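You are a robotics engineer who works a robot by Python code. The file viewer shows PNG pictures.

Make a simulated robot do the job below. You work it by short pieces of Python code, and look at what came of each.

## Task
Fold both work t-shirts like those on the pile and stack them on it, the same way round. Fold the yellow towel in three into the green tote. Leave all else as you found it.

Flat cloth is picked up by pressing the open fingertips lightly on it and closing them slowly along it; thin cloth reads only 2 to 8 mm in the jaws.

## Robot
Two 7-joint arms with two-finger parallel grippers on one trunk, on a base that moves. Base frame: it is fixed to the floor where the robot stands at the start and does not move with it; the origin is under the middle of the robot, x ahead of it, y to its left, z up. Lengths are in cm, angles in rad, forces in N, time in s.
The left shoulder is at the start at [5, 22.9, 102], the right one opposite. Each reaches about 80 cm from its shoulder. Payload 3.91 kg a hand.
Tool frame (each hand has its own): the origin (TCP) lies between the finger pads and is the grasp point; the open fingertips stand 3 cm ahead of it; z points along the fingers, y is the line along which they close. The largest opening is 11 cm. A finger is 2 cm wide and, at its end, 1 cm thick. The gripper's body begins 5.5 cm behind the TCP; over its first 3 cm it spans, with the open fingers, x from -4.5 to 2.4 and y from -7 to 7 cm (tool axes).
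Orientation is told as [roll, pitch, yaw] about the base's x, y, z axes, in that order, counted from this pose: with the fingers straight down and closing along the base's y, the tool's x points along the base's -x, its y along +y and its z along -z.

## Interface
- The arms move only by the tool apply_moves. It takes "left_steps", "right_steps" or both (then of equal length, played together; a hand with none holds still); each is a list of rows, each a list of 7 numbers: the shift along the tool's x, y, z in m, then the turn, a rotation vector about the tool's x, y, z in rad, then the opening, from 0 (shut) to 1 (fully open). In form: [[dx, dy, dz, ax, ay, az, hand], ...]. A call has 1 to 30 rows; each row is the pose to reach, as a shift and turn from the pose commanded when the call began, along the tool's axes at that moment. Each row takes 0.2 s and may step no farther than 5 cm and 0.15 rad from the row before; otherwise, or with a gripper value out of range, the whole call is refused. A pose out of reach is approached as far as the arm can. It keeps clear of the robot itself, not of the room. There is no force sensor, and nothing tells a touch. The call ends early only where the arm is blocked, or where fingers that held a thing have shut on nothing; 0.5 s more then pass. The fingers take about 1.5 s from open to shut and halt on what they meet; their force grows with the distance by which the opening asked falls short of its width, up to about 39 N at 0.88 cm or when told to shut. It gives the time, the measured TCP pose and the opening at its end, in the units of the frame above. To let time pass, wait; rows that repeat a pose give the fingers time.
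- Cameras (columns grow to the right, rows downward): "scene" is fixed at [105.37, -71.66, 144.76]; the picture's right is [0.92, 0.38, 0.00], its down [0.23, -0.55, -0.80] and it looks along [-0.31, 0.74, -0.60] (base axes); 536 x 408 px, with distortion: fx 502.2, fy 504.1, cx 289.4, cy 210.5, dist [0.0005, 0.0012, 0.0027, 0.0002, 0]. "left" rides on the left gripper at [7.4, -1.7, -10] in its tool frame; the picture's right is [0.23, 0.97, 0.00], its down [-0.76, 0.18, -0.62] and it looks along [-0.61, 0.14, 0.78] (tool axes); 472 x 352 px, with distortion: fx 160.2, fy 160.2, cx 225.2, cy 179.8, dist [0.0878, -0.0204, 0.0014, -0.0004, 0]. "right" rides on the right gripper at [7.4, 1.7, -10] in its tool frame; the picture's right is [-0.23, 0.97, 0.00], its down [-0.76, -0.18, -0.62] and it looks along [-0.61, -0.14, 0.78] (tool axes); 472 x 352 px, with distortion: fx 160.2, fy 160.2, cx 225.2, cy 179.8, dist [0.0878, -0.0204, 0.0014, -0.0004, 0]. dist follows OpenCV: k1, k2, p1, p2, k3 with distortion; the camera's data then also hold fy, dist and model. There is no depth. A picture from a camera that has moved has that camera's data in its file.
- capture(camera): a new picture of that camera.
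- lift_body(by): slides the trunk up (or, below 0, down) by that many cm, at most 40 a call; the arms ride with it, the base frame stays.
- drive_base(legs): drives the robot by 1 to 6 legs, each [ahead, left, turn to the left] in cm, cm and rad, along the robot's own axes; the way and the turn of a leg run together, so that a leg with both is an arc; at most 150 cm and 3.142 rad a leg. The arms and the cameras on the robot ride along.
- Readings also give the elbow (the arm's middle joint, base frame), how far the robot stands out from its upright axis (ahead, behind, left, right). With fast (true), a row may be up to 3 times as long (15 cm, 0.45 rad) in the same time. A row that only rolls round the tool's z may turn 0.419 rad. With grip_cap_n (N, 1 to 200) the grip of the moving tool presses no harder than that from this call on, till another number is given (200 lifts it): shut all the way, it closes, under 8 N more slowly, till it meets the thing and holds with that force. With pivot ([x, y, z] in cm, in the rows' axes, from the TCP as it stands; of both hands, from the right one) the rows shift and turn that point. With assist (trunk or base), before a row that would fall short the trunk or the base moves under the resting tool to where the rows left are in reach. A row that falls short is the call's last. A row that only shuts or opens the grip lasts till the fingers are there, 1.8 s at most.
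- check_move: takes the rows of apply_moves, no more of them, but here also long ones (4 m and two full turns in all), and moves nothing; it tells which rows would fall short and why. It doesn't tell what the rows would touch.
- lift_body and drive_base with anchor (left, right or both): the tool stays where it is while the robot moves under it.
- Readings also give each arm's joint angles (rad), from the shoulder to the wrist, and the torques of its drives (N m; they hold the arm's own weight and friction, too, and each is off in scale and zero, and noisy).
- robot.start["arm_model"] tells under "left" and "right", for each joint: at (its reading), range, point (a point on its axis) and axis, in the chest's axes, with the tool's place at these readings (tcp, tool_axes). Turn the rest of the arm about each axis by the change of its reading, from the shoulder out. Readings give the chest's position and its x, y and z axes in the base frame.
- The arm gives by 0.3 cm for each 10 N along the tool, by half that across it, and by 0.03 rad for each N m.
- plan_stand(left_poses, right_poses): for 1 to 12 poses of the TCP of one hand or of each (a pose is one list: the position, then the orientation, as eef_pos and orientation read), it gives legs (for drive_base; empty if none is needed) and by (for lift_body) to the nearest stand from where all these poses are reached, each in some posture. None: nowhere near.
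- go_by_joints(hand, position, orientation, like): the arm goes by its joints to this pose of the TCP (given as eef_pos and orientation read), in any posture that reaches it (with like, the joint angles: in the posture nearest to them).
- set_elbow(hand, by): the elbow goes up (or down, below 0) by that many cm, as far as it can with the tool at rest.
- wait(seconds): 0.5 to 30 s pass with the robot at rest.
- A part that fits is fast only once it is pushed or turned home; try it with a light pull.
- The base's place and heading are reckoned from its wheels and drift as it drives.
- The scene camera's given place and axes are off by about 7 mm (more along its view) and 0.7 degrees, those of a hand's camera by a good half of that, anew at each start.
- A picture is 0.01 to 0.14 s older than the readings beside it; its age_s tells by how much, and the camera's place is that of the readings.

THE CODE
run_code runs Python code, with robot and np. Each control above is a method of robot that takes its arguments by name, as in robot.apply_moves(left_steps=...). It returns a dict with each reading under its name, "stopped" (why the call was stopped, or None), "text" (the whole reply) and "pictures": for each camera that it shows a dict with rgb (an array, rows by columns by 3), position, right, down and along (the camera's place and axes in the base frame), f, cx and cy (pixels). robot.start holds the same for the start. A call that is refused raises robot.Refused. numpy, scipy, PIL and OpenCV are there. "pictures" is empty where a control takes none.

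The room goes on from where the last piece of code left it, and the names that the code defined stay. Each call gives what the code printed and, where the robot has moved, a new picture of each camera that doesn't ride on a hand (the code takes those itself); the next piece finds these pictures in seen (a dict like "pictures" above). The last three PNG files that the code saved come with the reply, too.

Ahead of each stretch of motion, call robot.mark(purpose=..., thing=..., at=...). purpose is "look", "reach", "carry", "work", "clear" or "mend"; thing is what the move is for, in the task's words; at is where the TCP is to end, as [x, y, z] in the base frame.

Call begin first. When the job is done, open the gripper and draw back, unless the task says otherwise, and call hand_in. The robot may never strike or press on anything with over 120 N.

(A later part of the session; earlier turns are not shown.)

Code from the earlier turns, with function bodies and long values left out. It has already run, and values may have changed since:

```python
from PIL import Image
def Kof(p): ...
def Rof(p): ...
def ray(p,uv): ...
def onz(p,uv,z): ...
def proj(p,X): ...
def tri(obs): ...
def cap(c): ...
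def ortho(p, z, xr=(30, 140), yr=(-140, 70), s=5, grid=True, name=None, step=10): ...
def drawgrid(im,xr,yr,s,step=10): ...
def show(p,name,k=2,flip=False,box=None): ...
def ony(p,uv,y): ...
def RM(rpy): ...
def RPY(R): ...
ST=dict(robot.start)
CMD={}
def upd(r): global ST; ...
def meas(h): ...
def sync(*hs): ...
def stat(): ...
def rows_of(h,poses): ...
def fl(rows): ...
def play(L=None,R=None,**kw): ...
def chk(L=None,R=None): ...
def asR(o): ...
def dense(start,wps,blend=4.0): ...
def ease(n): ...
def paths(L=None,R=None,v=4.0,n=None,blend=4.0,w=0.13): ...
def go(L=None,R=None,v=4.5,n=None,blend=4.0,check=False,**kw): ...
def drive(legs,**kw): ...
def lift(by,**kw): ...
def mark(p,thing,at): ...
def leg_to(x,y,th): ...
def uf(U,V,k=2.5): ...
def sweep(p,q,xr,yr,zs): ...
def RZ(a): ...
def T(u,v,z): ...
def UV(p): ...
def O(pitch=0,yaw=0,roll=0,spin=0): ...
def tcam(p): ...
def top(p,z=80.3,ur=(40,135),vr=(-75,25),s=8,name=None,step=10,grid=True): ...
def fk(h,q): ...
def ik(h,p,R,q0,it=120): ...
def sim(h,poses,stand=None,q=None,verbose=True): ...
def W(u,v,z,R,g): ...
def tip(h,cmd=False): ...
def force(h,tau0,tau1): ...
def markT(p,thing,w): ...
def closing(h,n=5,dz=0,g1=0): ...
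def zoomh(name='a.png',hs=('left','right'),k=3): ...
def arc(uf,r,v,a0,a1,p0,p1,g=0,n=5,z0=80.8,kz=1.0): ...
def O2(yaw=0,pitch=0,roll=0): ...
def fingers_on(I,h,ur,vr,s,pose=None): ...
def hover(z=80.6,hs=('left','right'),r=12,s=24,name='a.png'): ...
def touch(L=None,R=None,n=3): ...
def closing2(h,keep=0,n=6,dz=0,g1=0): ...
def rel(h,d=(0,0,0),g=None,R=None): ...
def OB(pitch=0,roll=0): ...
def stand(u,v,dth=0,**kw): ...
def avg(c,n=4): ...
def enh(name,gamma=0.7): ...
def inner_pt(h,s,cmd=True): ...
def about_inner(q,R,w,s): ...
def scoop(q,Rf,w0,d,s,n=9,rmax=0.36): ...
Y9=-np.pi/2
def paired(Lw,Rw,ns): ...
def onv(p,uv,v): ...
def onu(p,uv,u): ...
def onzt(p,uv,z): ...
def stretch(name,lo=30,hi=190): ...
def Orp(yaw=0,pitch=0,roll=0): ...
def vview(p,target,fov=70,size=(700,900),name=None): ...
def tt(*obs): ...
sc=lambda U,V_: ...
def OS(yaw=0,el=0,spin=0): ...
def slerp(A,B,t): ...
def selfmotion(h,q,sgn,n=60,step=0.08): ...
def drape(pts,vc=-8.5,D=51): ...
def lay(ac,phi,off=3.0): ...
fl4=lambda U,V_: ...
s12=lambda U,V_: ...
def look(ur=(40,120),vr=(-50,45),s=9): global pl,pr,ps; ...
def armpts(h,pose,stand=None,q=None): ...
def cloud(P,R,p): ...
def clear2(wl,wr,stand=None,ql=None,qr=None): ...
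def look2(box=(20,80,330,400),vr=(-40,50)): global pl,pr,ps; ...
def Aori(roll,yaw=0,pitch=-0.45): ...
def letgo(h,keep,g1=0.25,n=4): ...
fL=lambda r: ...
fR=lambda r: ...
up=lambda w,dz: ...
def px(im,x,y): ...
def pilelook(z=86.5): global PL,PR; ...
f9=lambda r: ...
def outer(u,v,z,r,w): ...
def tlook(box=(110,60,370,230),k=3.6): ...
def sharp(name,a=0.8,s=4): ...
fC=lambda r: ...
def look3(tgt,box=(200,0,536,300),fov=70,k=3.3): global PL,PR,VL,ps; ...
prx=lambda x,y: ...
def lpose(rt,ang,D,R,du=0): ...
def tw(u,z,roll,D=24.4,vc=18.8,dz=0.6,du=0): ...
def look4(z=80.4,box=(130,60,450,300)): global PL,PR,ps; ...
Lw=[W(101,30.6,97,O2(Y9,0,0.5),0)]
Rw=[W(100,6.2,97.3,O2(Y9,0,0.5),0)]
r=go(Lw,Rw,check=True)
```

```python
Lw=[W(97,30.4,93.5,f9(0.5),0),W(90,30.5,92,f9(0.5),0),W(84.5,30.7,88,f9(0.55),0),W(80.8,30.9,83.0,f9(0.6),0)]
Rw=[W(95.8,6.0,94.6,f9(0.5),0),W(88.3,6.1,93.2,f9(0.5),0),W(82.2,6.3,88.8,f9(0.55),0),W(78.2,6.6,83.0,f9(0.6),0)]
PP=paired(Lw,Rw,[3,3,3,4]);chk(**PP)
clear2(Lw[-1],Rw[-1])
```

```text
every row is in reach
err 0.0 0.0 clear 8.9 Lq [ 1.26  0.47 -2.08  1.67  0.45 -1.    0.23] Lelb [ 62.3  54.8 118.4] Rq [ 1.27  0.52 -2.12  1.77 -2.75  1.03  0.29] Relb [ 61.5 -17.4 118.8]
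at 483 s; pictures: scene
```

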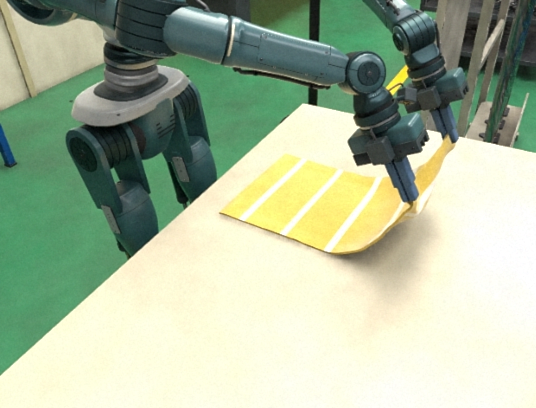

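```python
markT('work','yellow towel',Rw[-1])
play(**PP);stat();print(tip('left'),tip('right'));look4(81)
```

```text
left [81.42, 24.52, 85.44] [0.595, -0.002, -1.651] w 0.32 elb [66.59, 49.5, 118.61] q [1.274, 0.466, -2.091, 1.665, 0.459, -0.991, 0.237]
right [76.79, 0.49, 85.47] [0.601, 0.002, -1.649] w 0.23 elb [59.79, -22.3, 118.61] q [1.267, 0.522, -2.114, 1.77, -2.754, 1.035, 0.286]
t 486.5 base [31.9, 17.31, -0.085] chest [31.86, 16.99, 127.89] stopped None
[80.88 30.94 82.96] [78.2   6.63 83.  ]
at 486 s; pictures: scene, a.png, b.png, c.png
```

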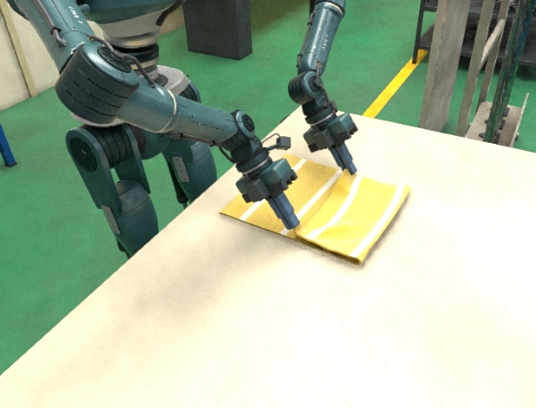

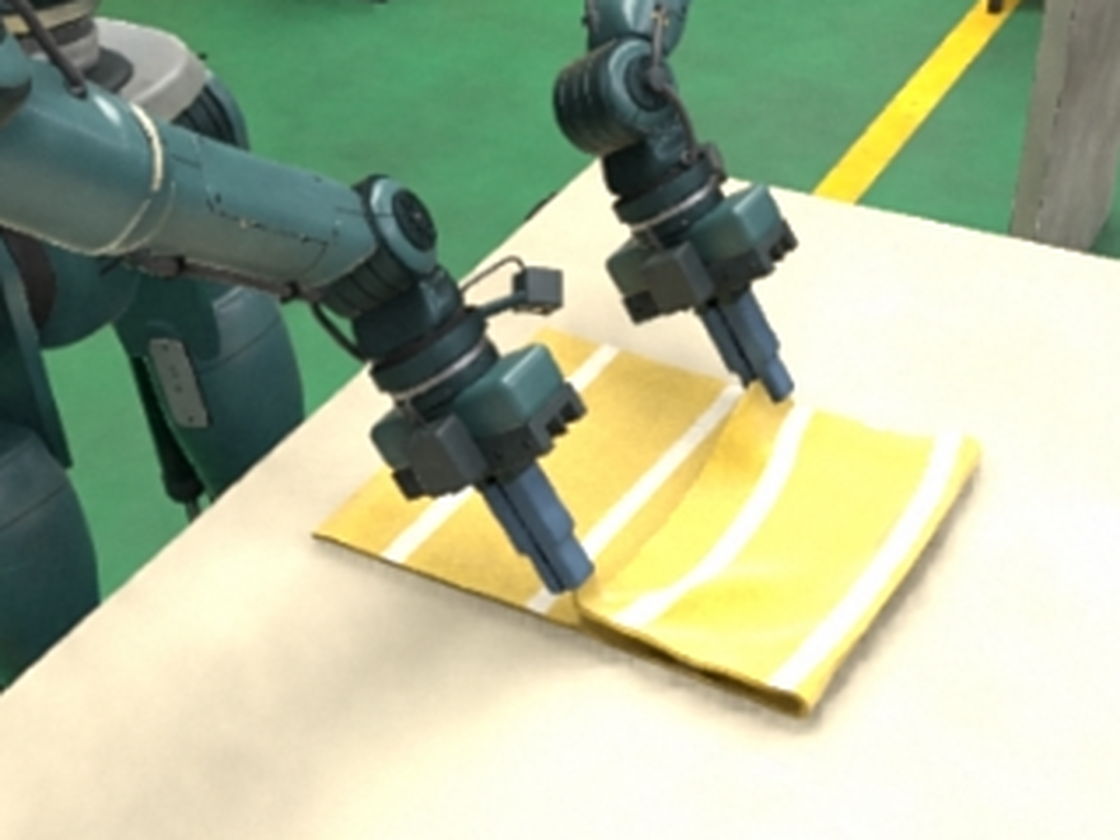

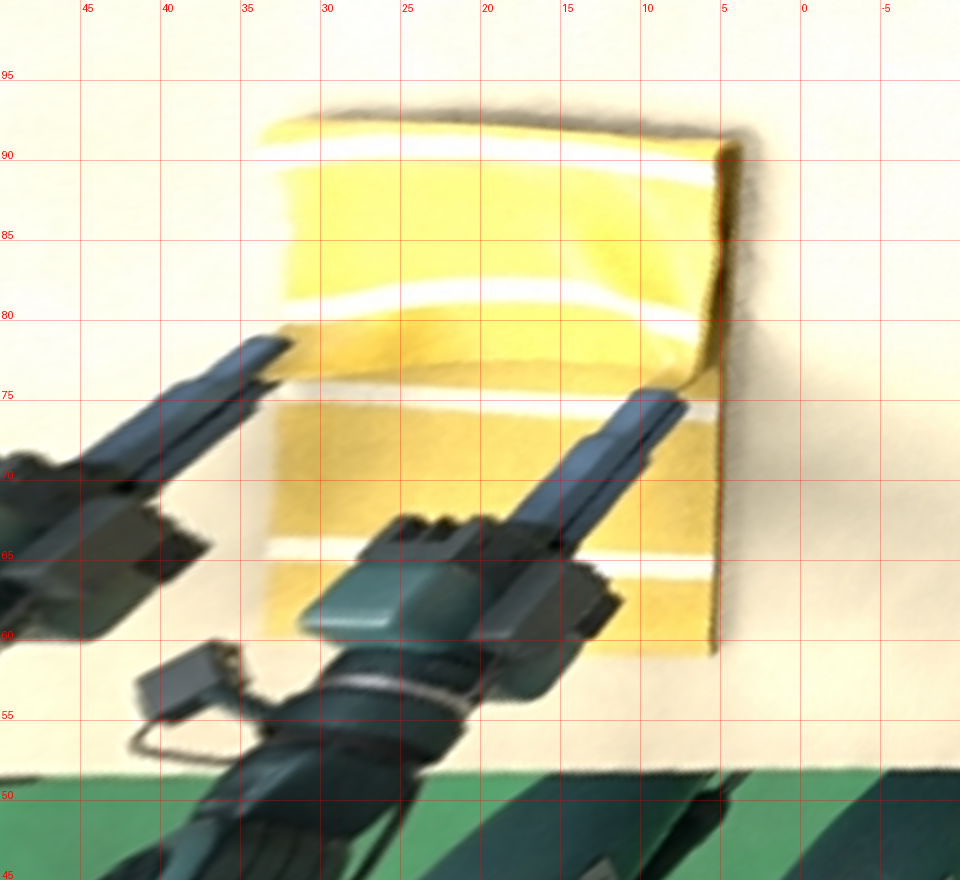

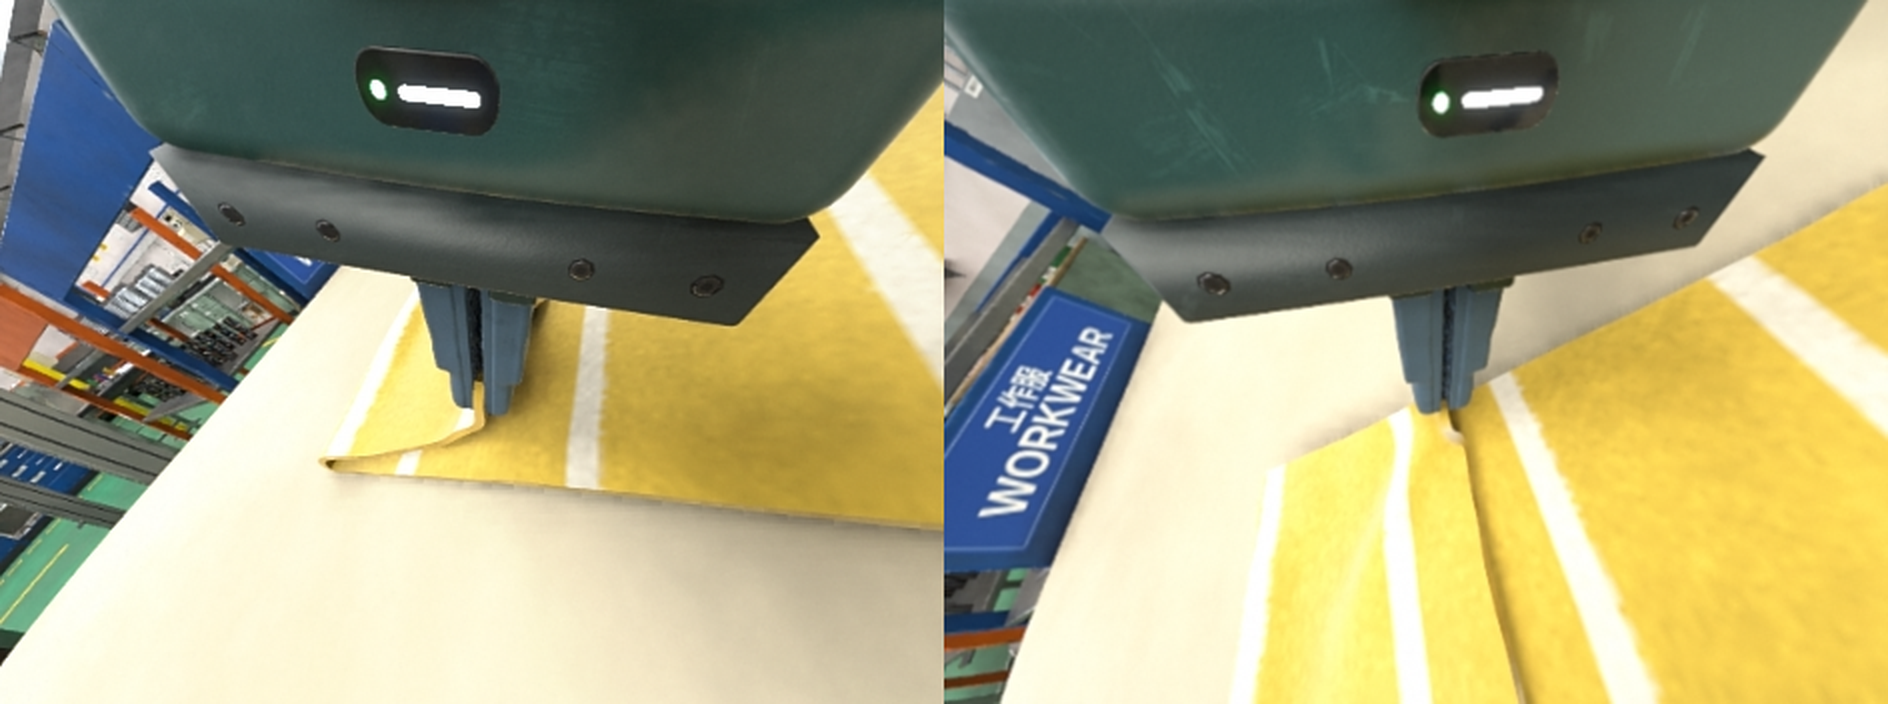

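```python
Lw=[W(81.5,30.9,82.6,f9(0.6),0)];Rw=[W(79.0,6.4,82.3,f9(0.6),0)]
markT('work','yellow towel',Rw[-1])
go(Lw,Rw,n=2)
mark('clear','yellow towel',CMD['right'][0])
play(L=letgo('left',+1,0.15),R=letgo('right',+1,0.15))
print(tip('left'),tip('right'))
Lw=[W(76,31,83.6,f9(0.55),0.2),W(68,31.3,88,f9(0.3),0.35),W(61,31.5,86,f9(0.0),0.42)]
Rw=[W(73.6,6.8,83.3,f9(0.55),0.2),W(66,8,88,f9(0.3),0.35),W(60,8.8,86,f9(0.0),0.42)]
go(Lw,Rw,check=True)
clear2(Lw[-1],Rw[-1])
look4(81)
```

```text
[80.9  30.86 82.1 ] [78.38  6.38 81.8 ]
every row is in reach
err 0.0 0.0 clear 7.2 Lq [ 1.37  0.6  -2.09  2.09  1.08 -1.13  0.08] Lelb [ 61.5  58.3 121.7] Rq [ 1.36  0.55 -2.08  2.09 -2.08  1.15  0.13] Relb [ 61.8 -18.2 121.1]
at 488 s; pictures: scene, a.png, b.png, c.png
```

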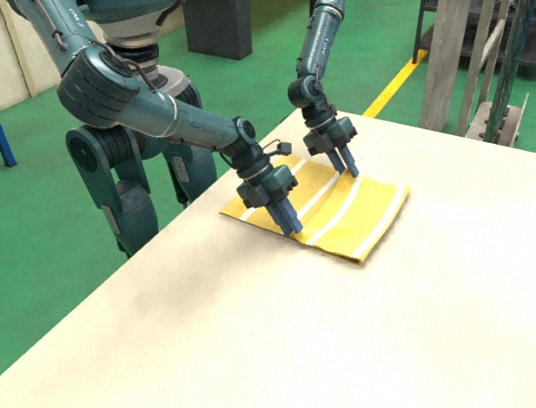

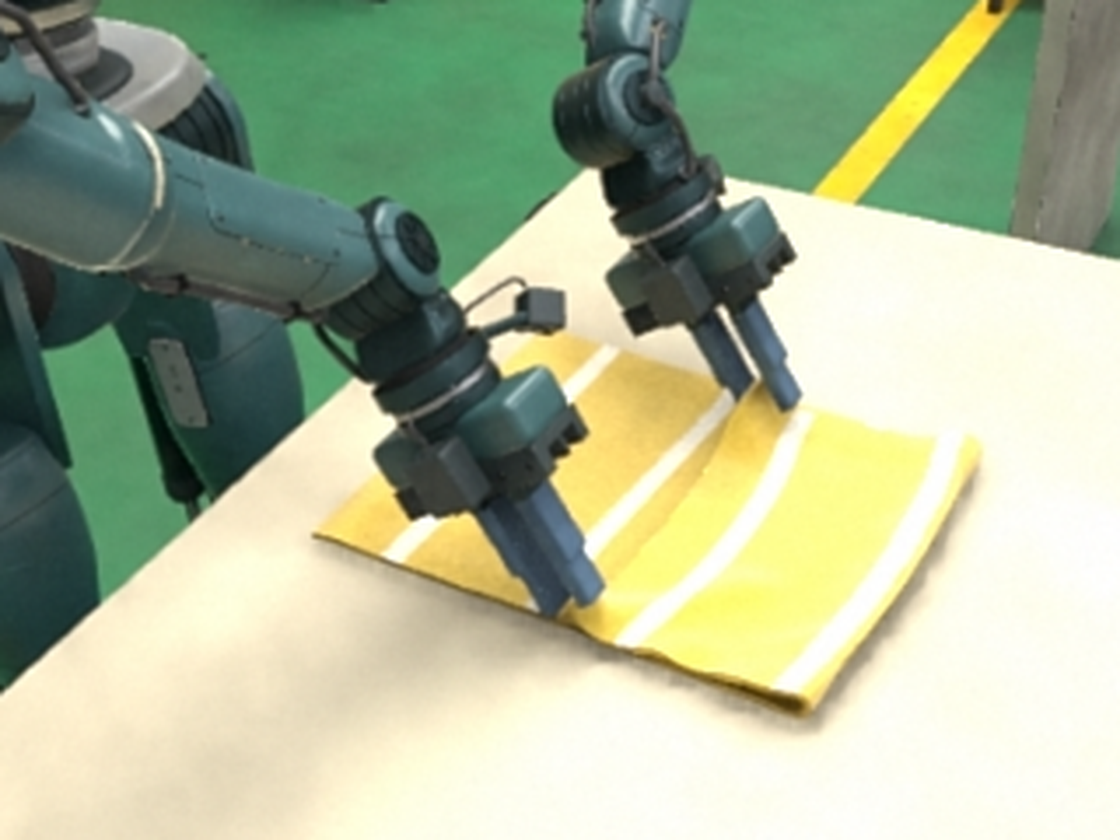

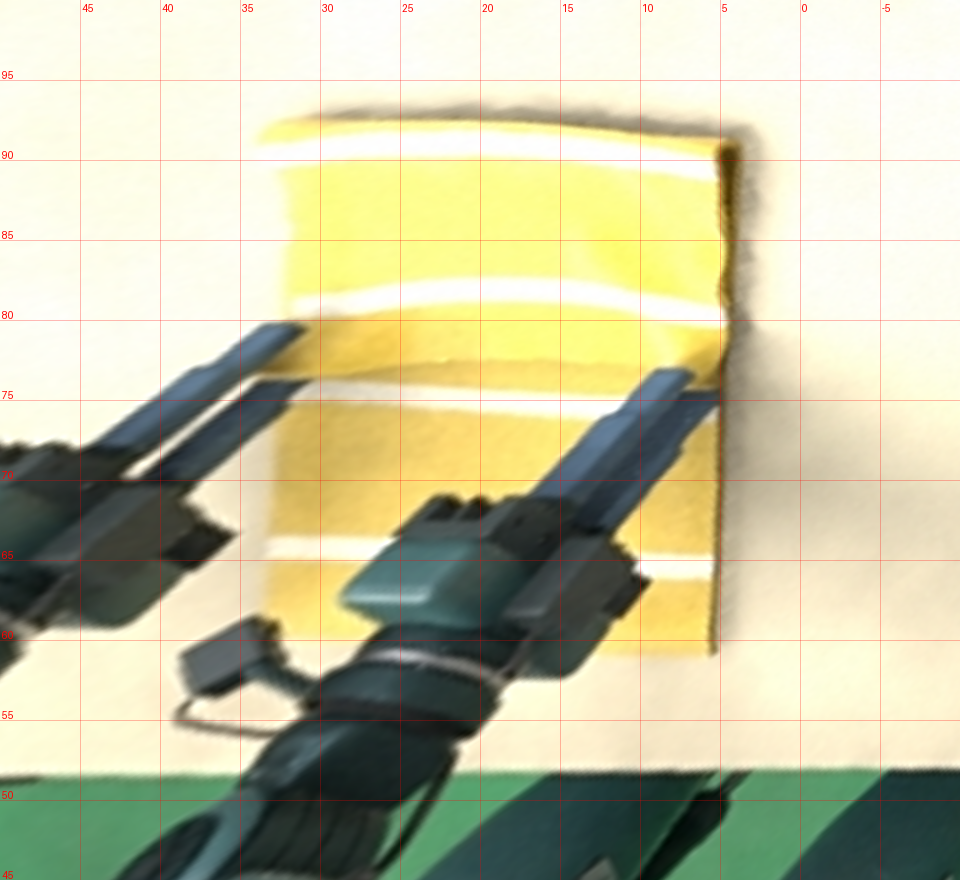

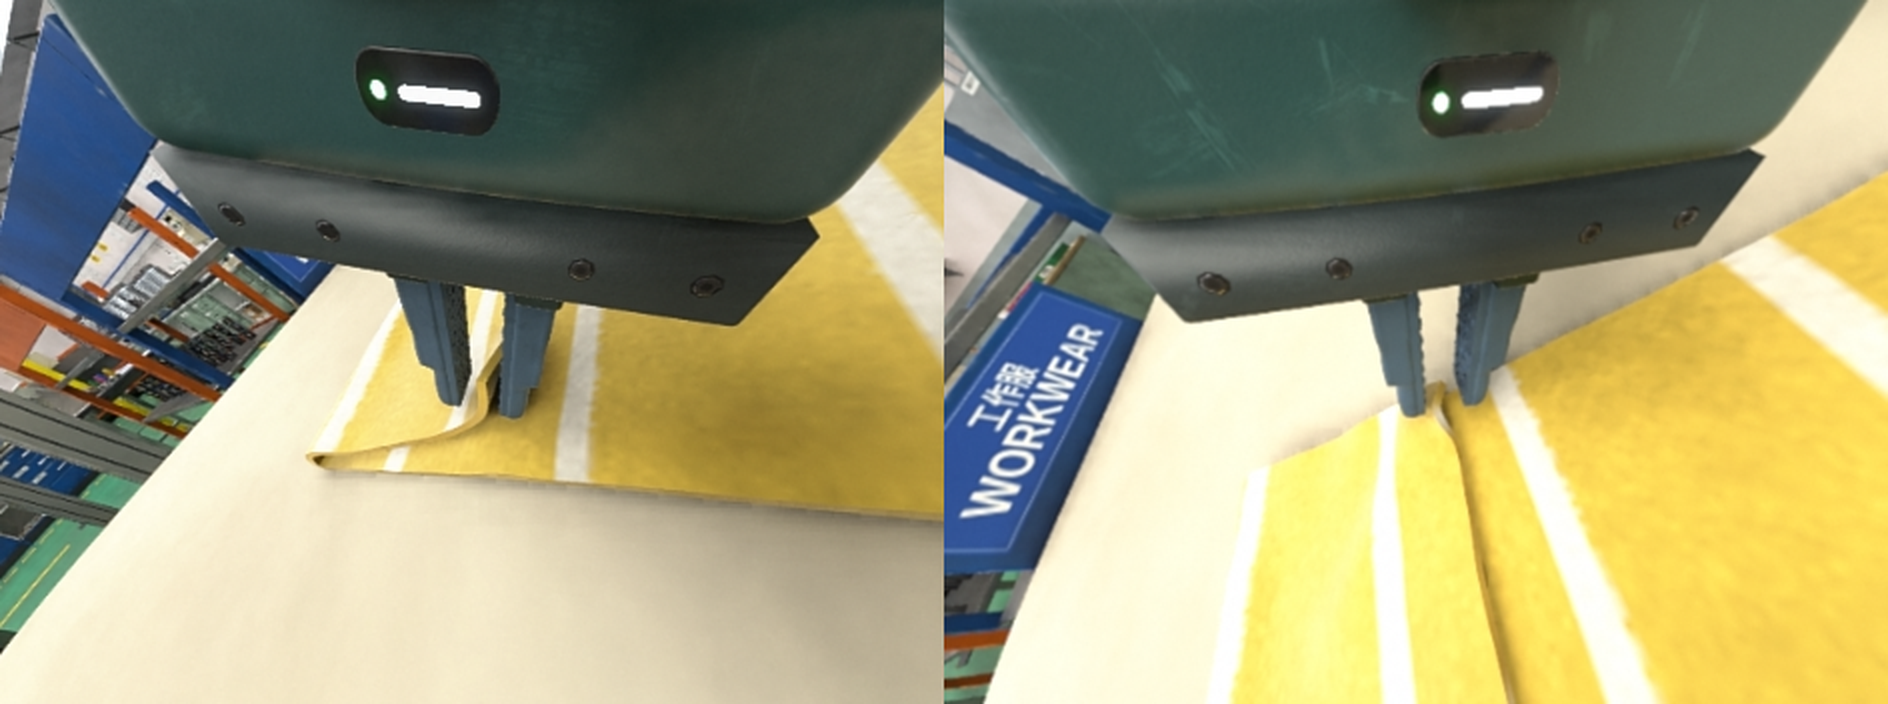

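```python
Lw=[W(76.5,31,83.0,f9(0.55),0.2),W(69,31.3,87,f9(0.3),0.35),W(62.5,31.5,85.5,f9(0.0),0.42)]
Rw=[W(74,6.8,82.8,f9(0.55),0.2),W(67,8,87,f9(0.3),0.35),W(61.5,8.6,85.5,f9(0.0),0.42)]
markT('reach','yellow towel',Rw[-1])
go(Lw,Rw);stat()
P=hover(80.35,name='d.png',r=10,s=36)
ps=avg('scene',4);top(ps,80.8,(45,100),(-10,50),16,'b.png',step=5)
PL=avg('left',2);PR=avg('right',2)
Image.fromarray(np.hstack([top(PL,80.8,(52,100),(-4,42),16,step=5),top(PR,80.8,(52,100),(-4,42),16,step=5)])).save('c.png')
```

```text
left [64.84, 26.37, 88.42] [-0.004, -0.001, -1.653] w 4.46 elb [65.9, 53.01, 121.42] q [1.36, 0.592, -2.072, 2.026, 1.105, -1.117, 0.019]
right [62.0, 3.68, 88.51] [0.004, 0.004, -1.649] w 4.64 elb [59.8, -23.29, 120.7] q [1.337, 0.56, -2.054, 2.044, -2.066, 1.145, 0.068]
t 490.7 base [31.9, 17.31, -0.085] chest [31.86, 17.01, 127.86] stopped None
at 491 s; pictures: scene, d.png, b.png, c.png
```

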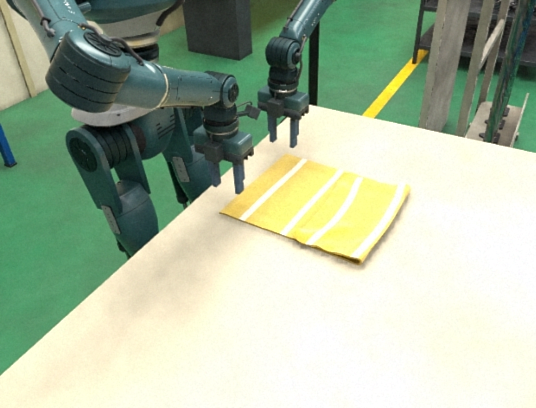

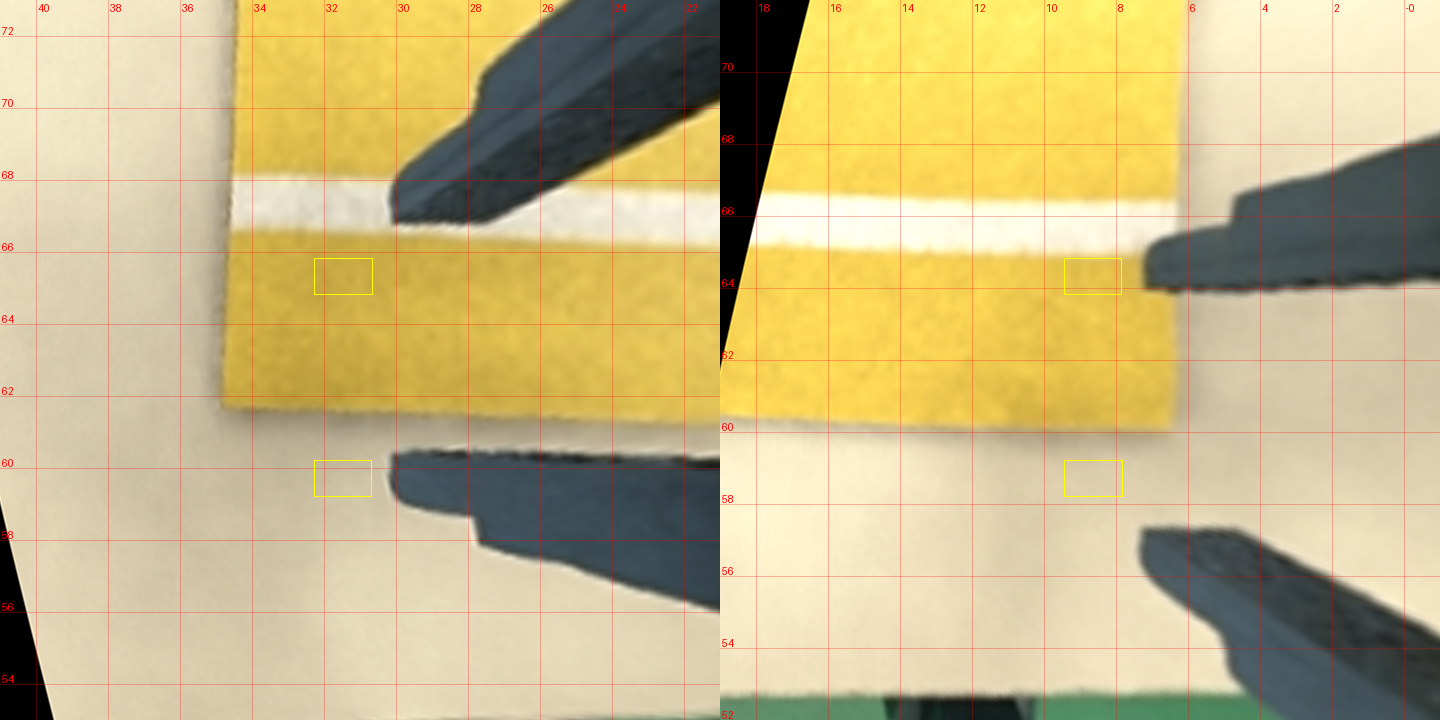

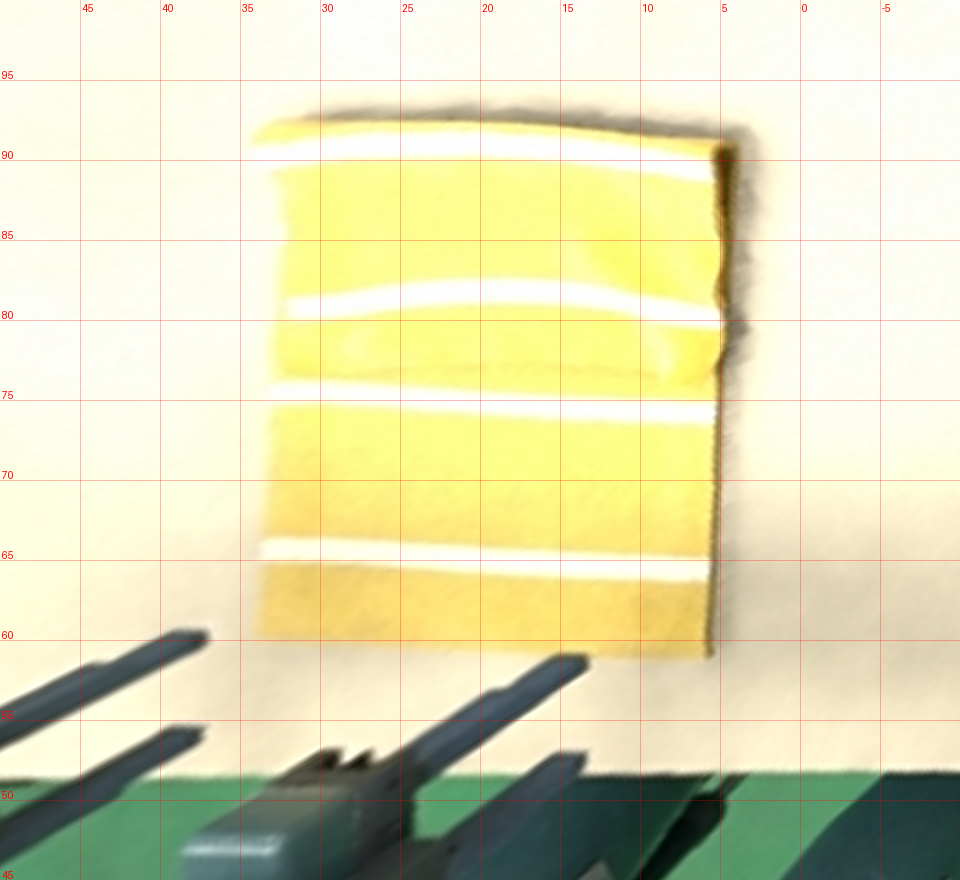

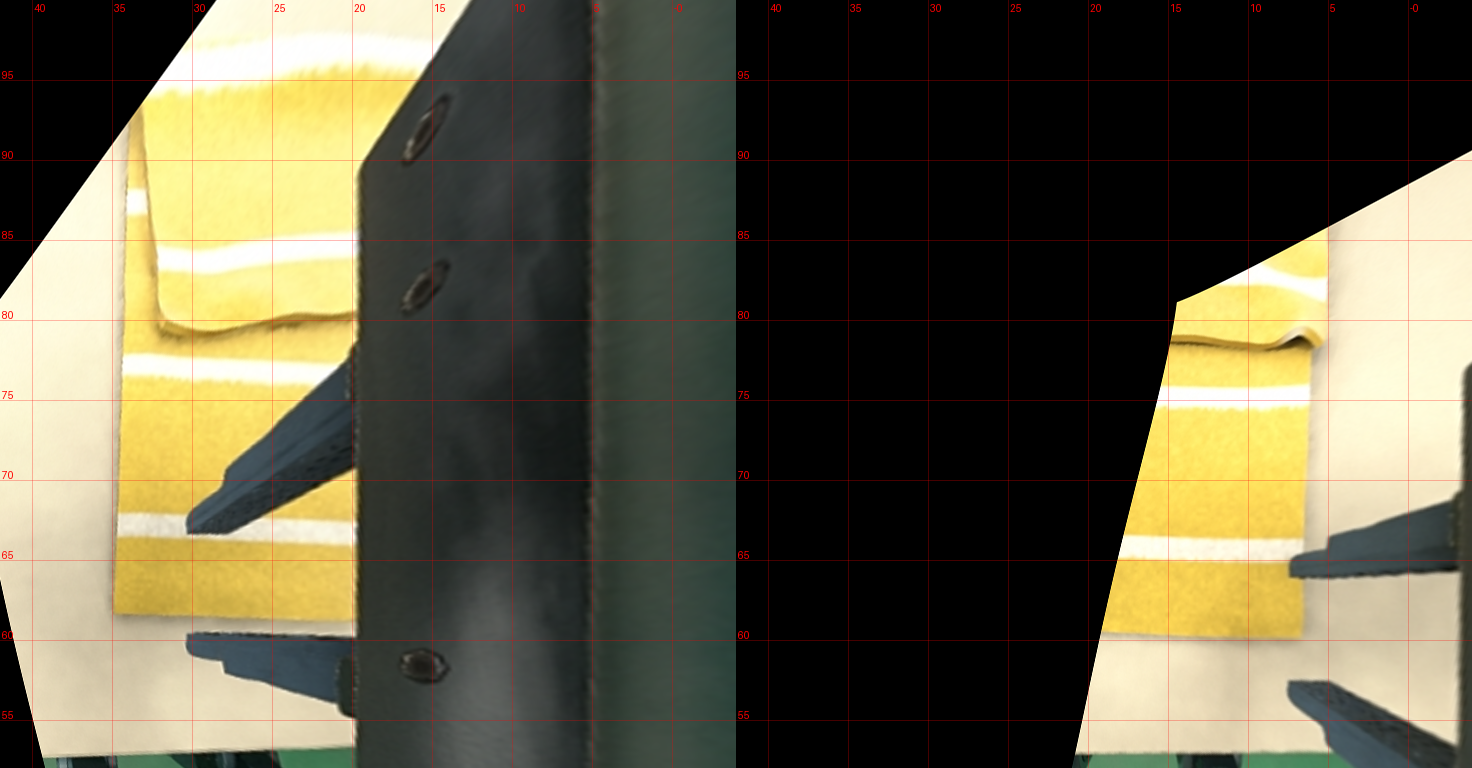

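```python
w0=4.5;d=0.3
qL=T(64.8,32.2,80.4);qR=T(63.3,9.0,80.05)
r0=np.arcsin(d/(w0+1))
aL=about_inner(qL,f9(r0),w0,+1);aR=about_inner(qR,f9(r0),w0,+1)
up=lambda a,z:(a[0]+np.array([0,0,z]),a[1],a[2])
mark('reach','yellow towel',aR[0])
t0={h:ST[h+'_joint torques'] for h in('left','right')}
go([up(aL,1.8),aL],[up(aR,1.8),aR],n=5,blend=1)
for h in('left','right'): print(h,tip(h,True),tip(h),force(h,t0[h],ST[h+'_joint torques']).round(1))
P=hover(80.35,name='d.png',r=8,s=44)
```

```text
left [62.55 32.2  80.28] [62.57 32.17 80.41] [ 1.3 -0.8  2.7]
right [61.05  9.   79.93] [61.12  9.01 80.08] [ 0.9 -1.2  6. ]
at 492 s; pictures: scene, d.png
```

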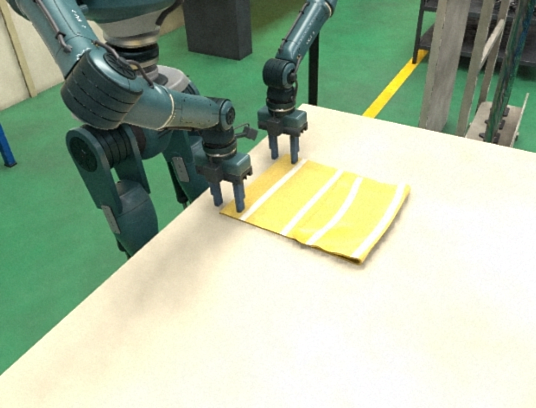

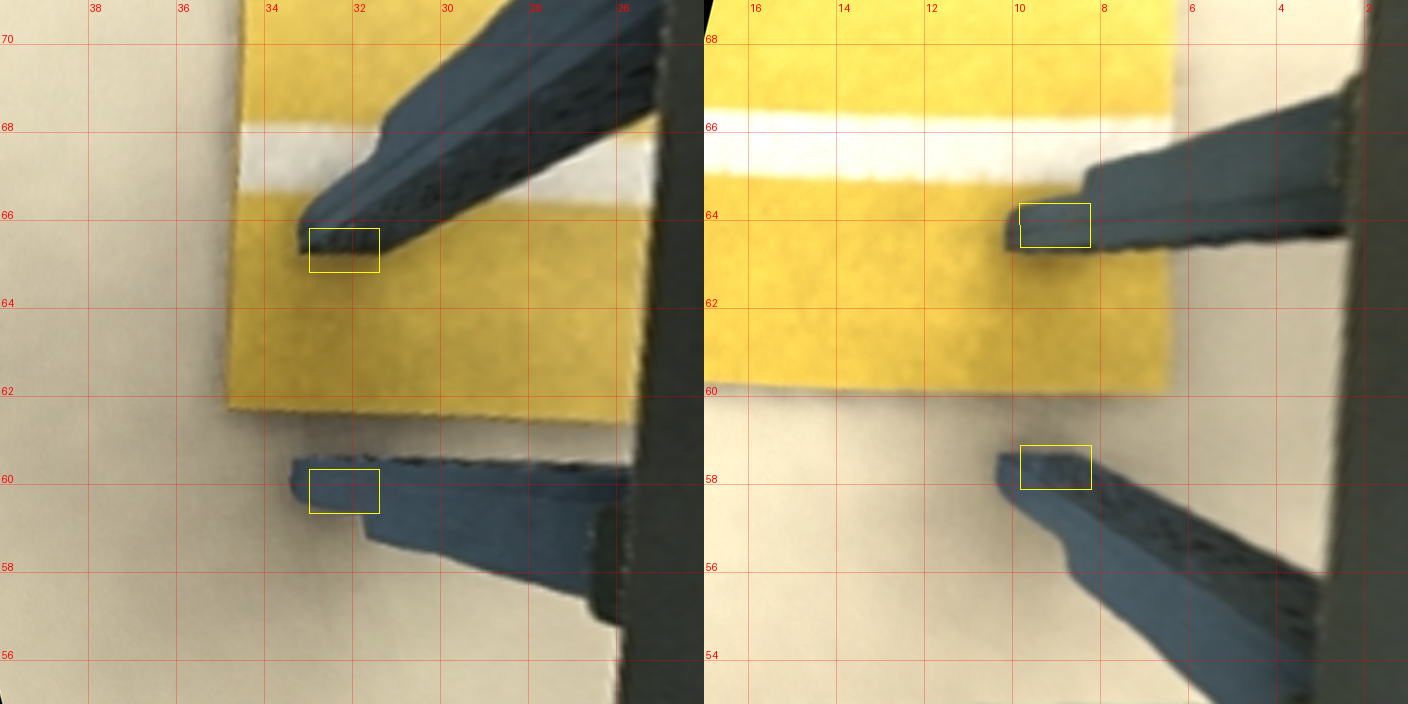

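```python
qL=qL+np.array([0,0,-0.15]);qR=qR+np.array([0,0,-0.08])
mark('reach','yellow towel',aR[0])
play(L=scoop(qL,f9,w0,d,+1,n=8),R=scoop(qR,f9,w0,d,+1,n=8));stat()
print(tip('left'),tip('right'))
look4(80.8)
```

```text
left [66.21, 26.81, 83.42] [0.175, -0.002, -1.654] w 0.65 elb [65.19, 52.4, 118.21] q [1.244, 0.564, -2.135, 1.951, 0.763, -1.061, 0.168]
right [62.95, 4.09, 83.11] [0.178, -0.002, -1.651] w 0.61 elb [59.7, -21.52, 116.99] q [1.211, 0.494, -2.124, 1.951, -2.403, 1.114, 0.232]
t 499.0 base [31.9, 17.31, -0.085] chest [31.74, 17.02, 127.93] stopped None
[64.38 32.01 80.47] [62.95  9.1  80.16]
at 499 s; pictures: scene, a.png, b.png, c.png
```

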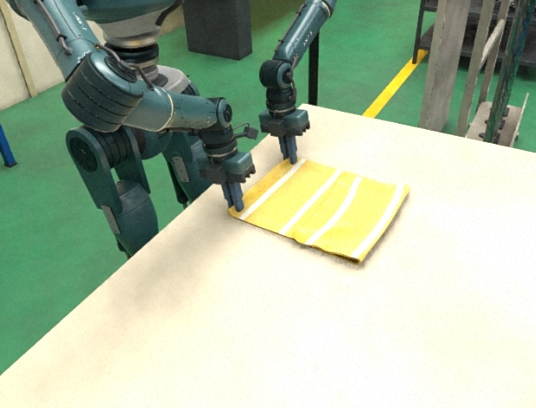

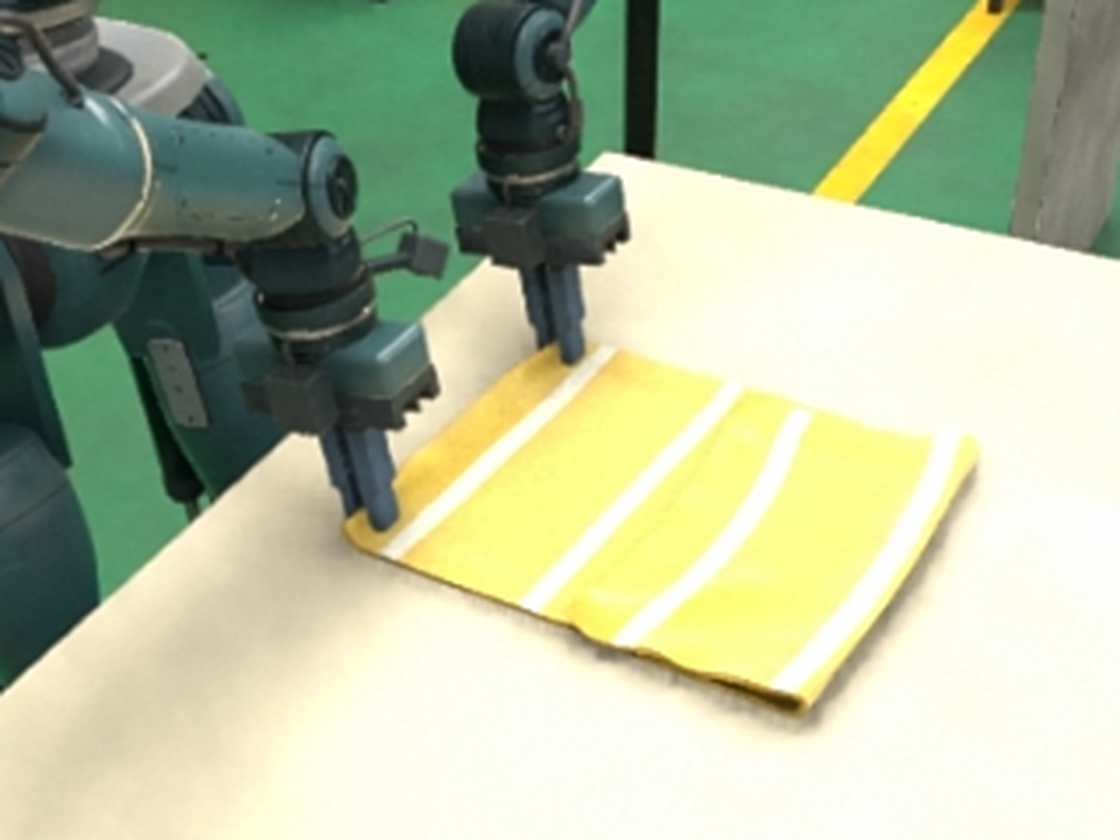

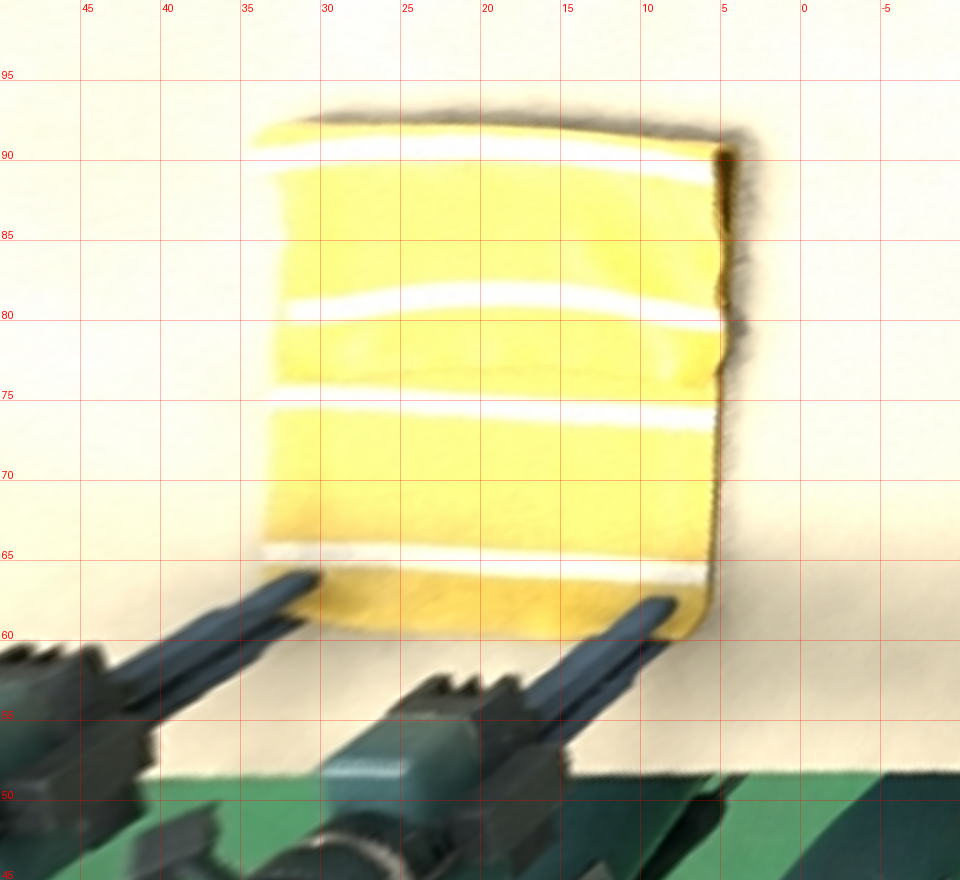

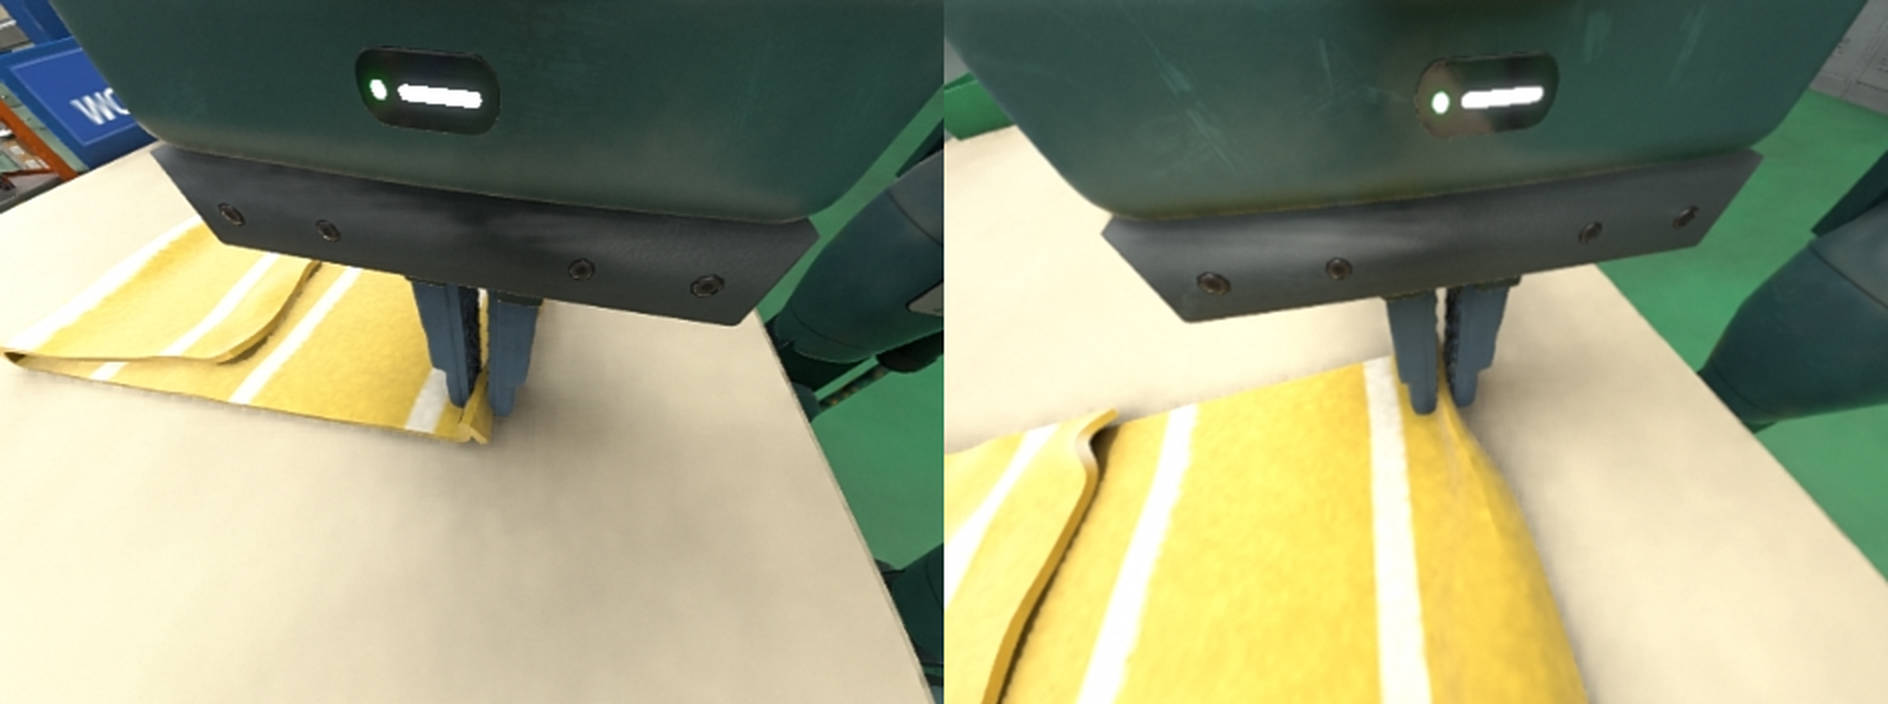

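```python
for rl in(-0.3,-0.15,0):
  for st in[(30.4,19.4,0,128),(30.4,19.4,0,118),(34,19.4,0,118),(34,19.4,0,112),(35,19.4,0,122)]:
    wl=W(90.6,31.2,82.6,f9(rl),0);wr=W(89.1,8.3,82.4,f9(rl),0)
    wl2=W(94.6,31.2,83,f9(rl),0);wr2=W(93.1,8.3,83,f9(rl),0)
    print(rl,st,'%.1f %.1f | %.1f %.1f'%(sim('left',[wl],st,verbose=False),sim('right',[wr],st,verbose=False),sim('left',[wl2],st,verbose=False),sim('right',[wr2],st,verbose=False)))
print(ST['text'][:1500])
```

```text
-0.3 (30.4, 19.4, 0, 128) 5.0 4.0 | 7.9 6.8
-0.3 (30.4, 19.4, 0, 118) 2.6 2.7 | 5.6 4.5
-0.3 (34, 19.4, 0, 118) 0.0 0.0 | 2.8 2.0
-0.3 (34, 19.4, 0, 112) 0.0 0.0 | 2.1 0.9
-0.3 (35, 19.4, 0, 122) 0.0 0.0 | 2.9 2.0
-0.15 (30.4, 19.4, 0, 128) 2.5 1.5 | 5.4 4.4
-0.15 (30.4, 19.4, 0, 118) 0.0 0.0 | 3.0 1.9
-0.15 (34, 19.4, 0, 118) 0.0 0.0 | 0.2 0.0
-0.15 (34, 19.4, 0, 112) 0.0 0.0 | 0.0 0.0
-0.15 (35, 19.4, 0, 122) 0.0 0.0 | 0.2 0.0
0 (30.4, 19.4, 0, 128) 0.0 0.0 | 2.9 1.8
0 (30.4, 19.4, 0, 118) 0.0 0.0 | 0.4 0.0
0 (34, 19.4, 0, 118) 0.0 0.0 | 0.0 0.0
0 (34, 19.4, 0, 112) 0.0 0.0 | 0.0 0.0
0 (35, 19.4, 0, 122) 0.0 0.0 | 0.0 0.0
time_s: 499.0
left_eef_pos: [66.21, 26.81, 83.42]
left_orientation: [0.175, -0.002, -1.654]
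left_gripper_width: 0.65
left_joint angles: [1.244, 0.564, -2.135, 1.951, 0.763, -1.061, 0.168]
left_joint torques: [8.03, 0.91, 4.31, 0.81, -0.36, -0.19, 0.02]
left_elbow: [65.19, 52.4, 118.21]
right_eef_pos: [62.95, 4.09, 83.11]
right_orientation: [0.178, -0.002, -1.651]
right_gripper_width: 0.61
right_joint angles: [1.211, 0.494, -2.124, 1.951, -2.403, 1.114, 0.232]
right_joint torques: [10.89, 1.29, 3.55, 1.22, -0.17, 0.0, 0.03]
right_elbow: [59.7, -21.52, 116.99]
left joints allow a turn about the tool's z of: [3.491, -4.189]
right joints allow a turn about the tool's z of: [3.491, -3.491]
trunk travel left (down, up): [-49.9, 0.4]
robot x, y, heading: [31.9, 17.31, -0.085]
stands out: [38.0, 30.0, 45.0, 43.0]
chest position: [31.74, 17.02, 127.93]
chest axes: [[0.9965, -0.0834, 0.001], [0.0834, 0.9965, 0.0001], [-0.001, 0.0, 1.0]]
at 499 s; pictures: none, as the robot has not moved
```

```python
Lw=[W(62.5,32.2,83.5,f9(0.18),0),W(59.2,32.3,86.5,f9(0.15),0),W(62,32.2,91,f9(0.08),0),W(68,32.0,93,f9(0.0),0)]
Rw=[W(61.1,9.2,83.2,f9(0.18),0),W(57.8,9.3,86.2,f9(0.15),0),W(60.6,9.2,90.7,f9(0.08),0),W(66.6,9.0,92.7,f9(0.0),0)]
r=go(Lw,Rw,check=True,v=3,blend=2.5)
if 'every row' in r['text']:
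    markT('work','yellow towel',Rw[-1])
    go(Lw,Rw,v=3,blend=2.5);stat();print(tip('left'),tip('right'));look4(80.8)
```

```text
every row is in reach
left [70.37, 26.37, 95.99] [0.001, 0.0, -1.653] w 0.61 elb [66.09, 54.02, 125.91] q [1.524, 0.634, -1.957, 1.99, 1.356, -1.211, -0.164]
right [67.16, 3.65, 95.61] [0.006, 0.0, -1.655] w 0.61 elb [60.29, -23.8, 124.7] q [1.478, 0.579, -1.923, 2.007, -1.829, 1.243, -0.087]
t 501.7 base [31.9, 17.31, -0.085] chest [31.84, 17.0, 127.91] stopped None
[68.04 31.91 92.99] [66.67  9.01 92.61]
at 502 s; pictures: scene, a.png, b.png, c.png
```

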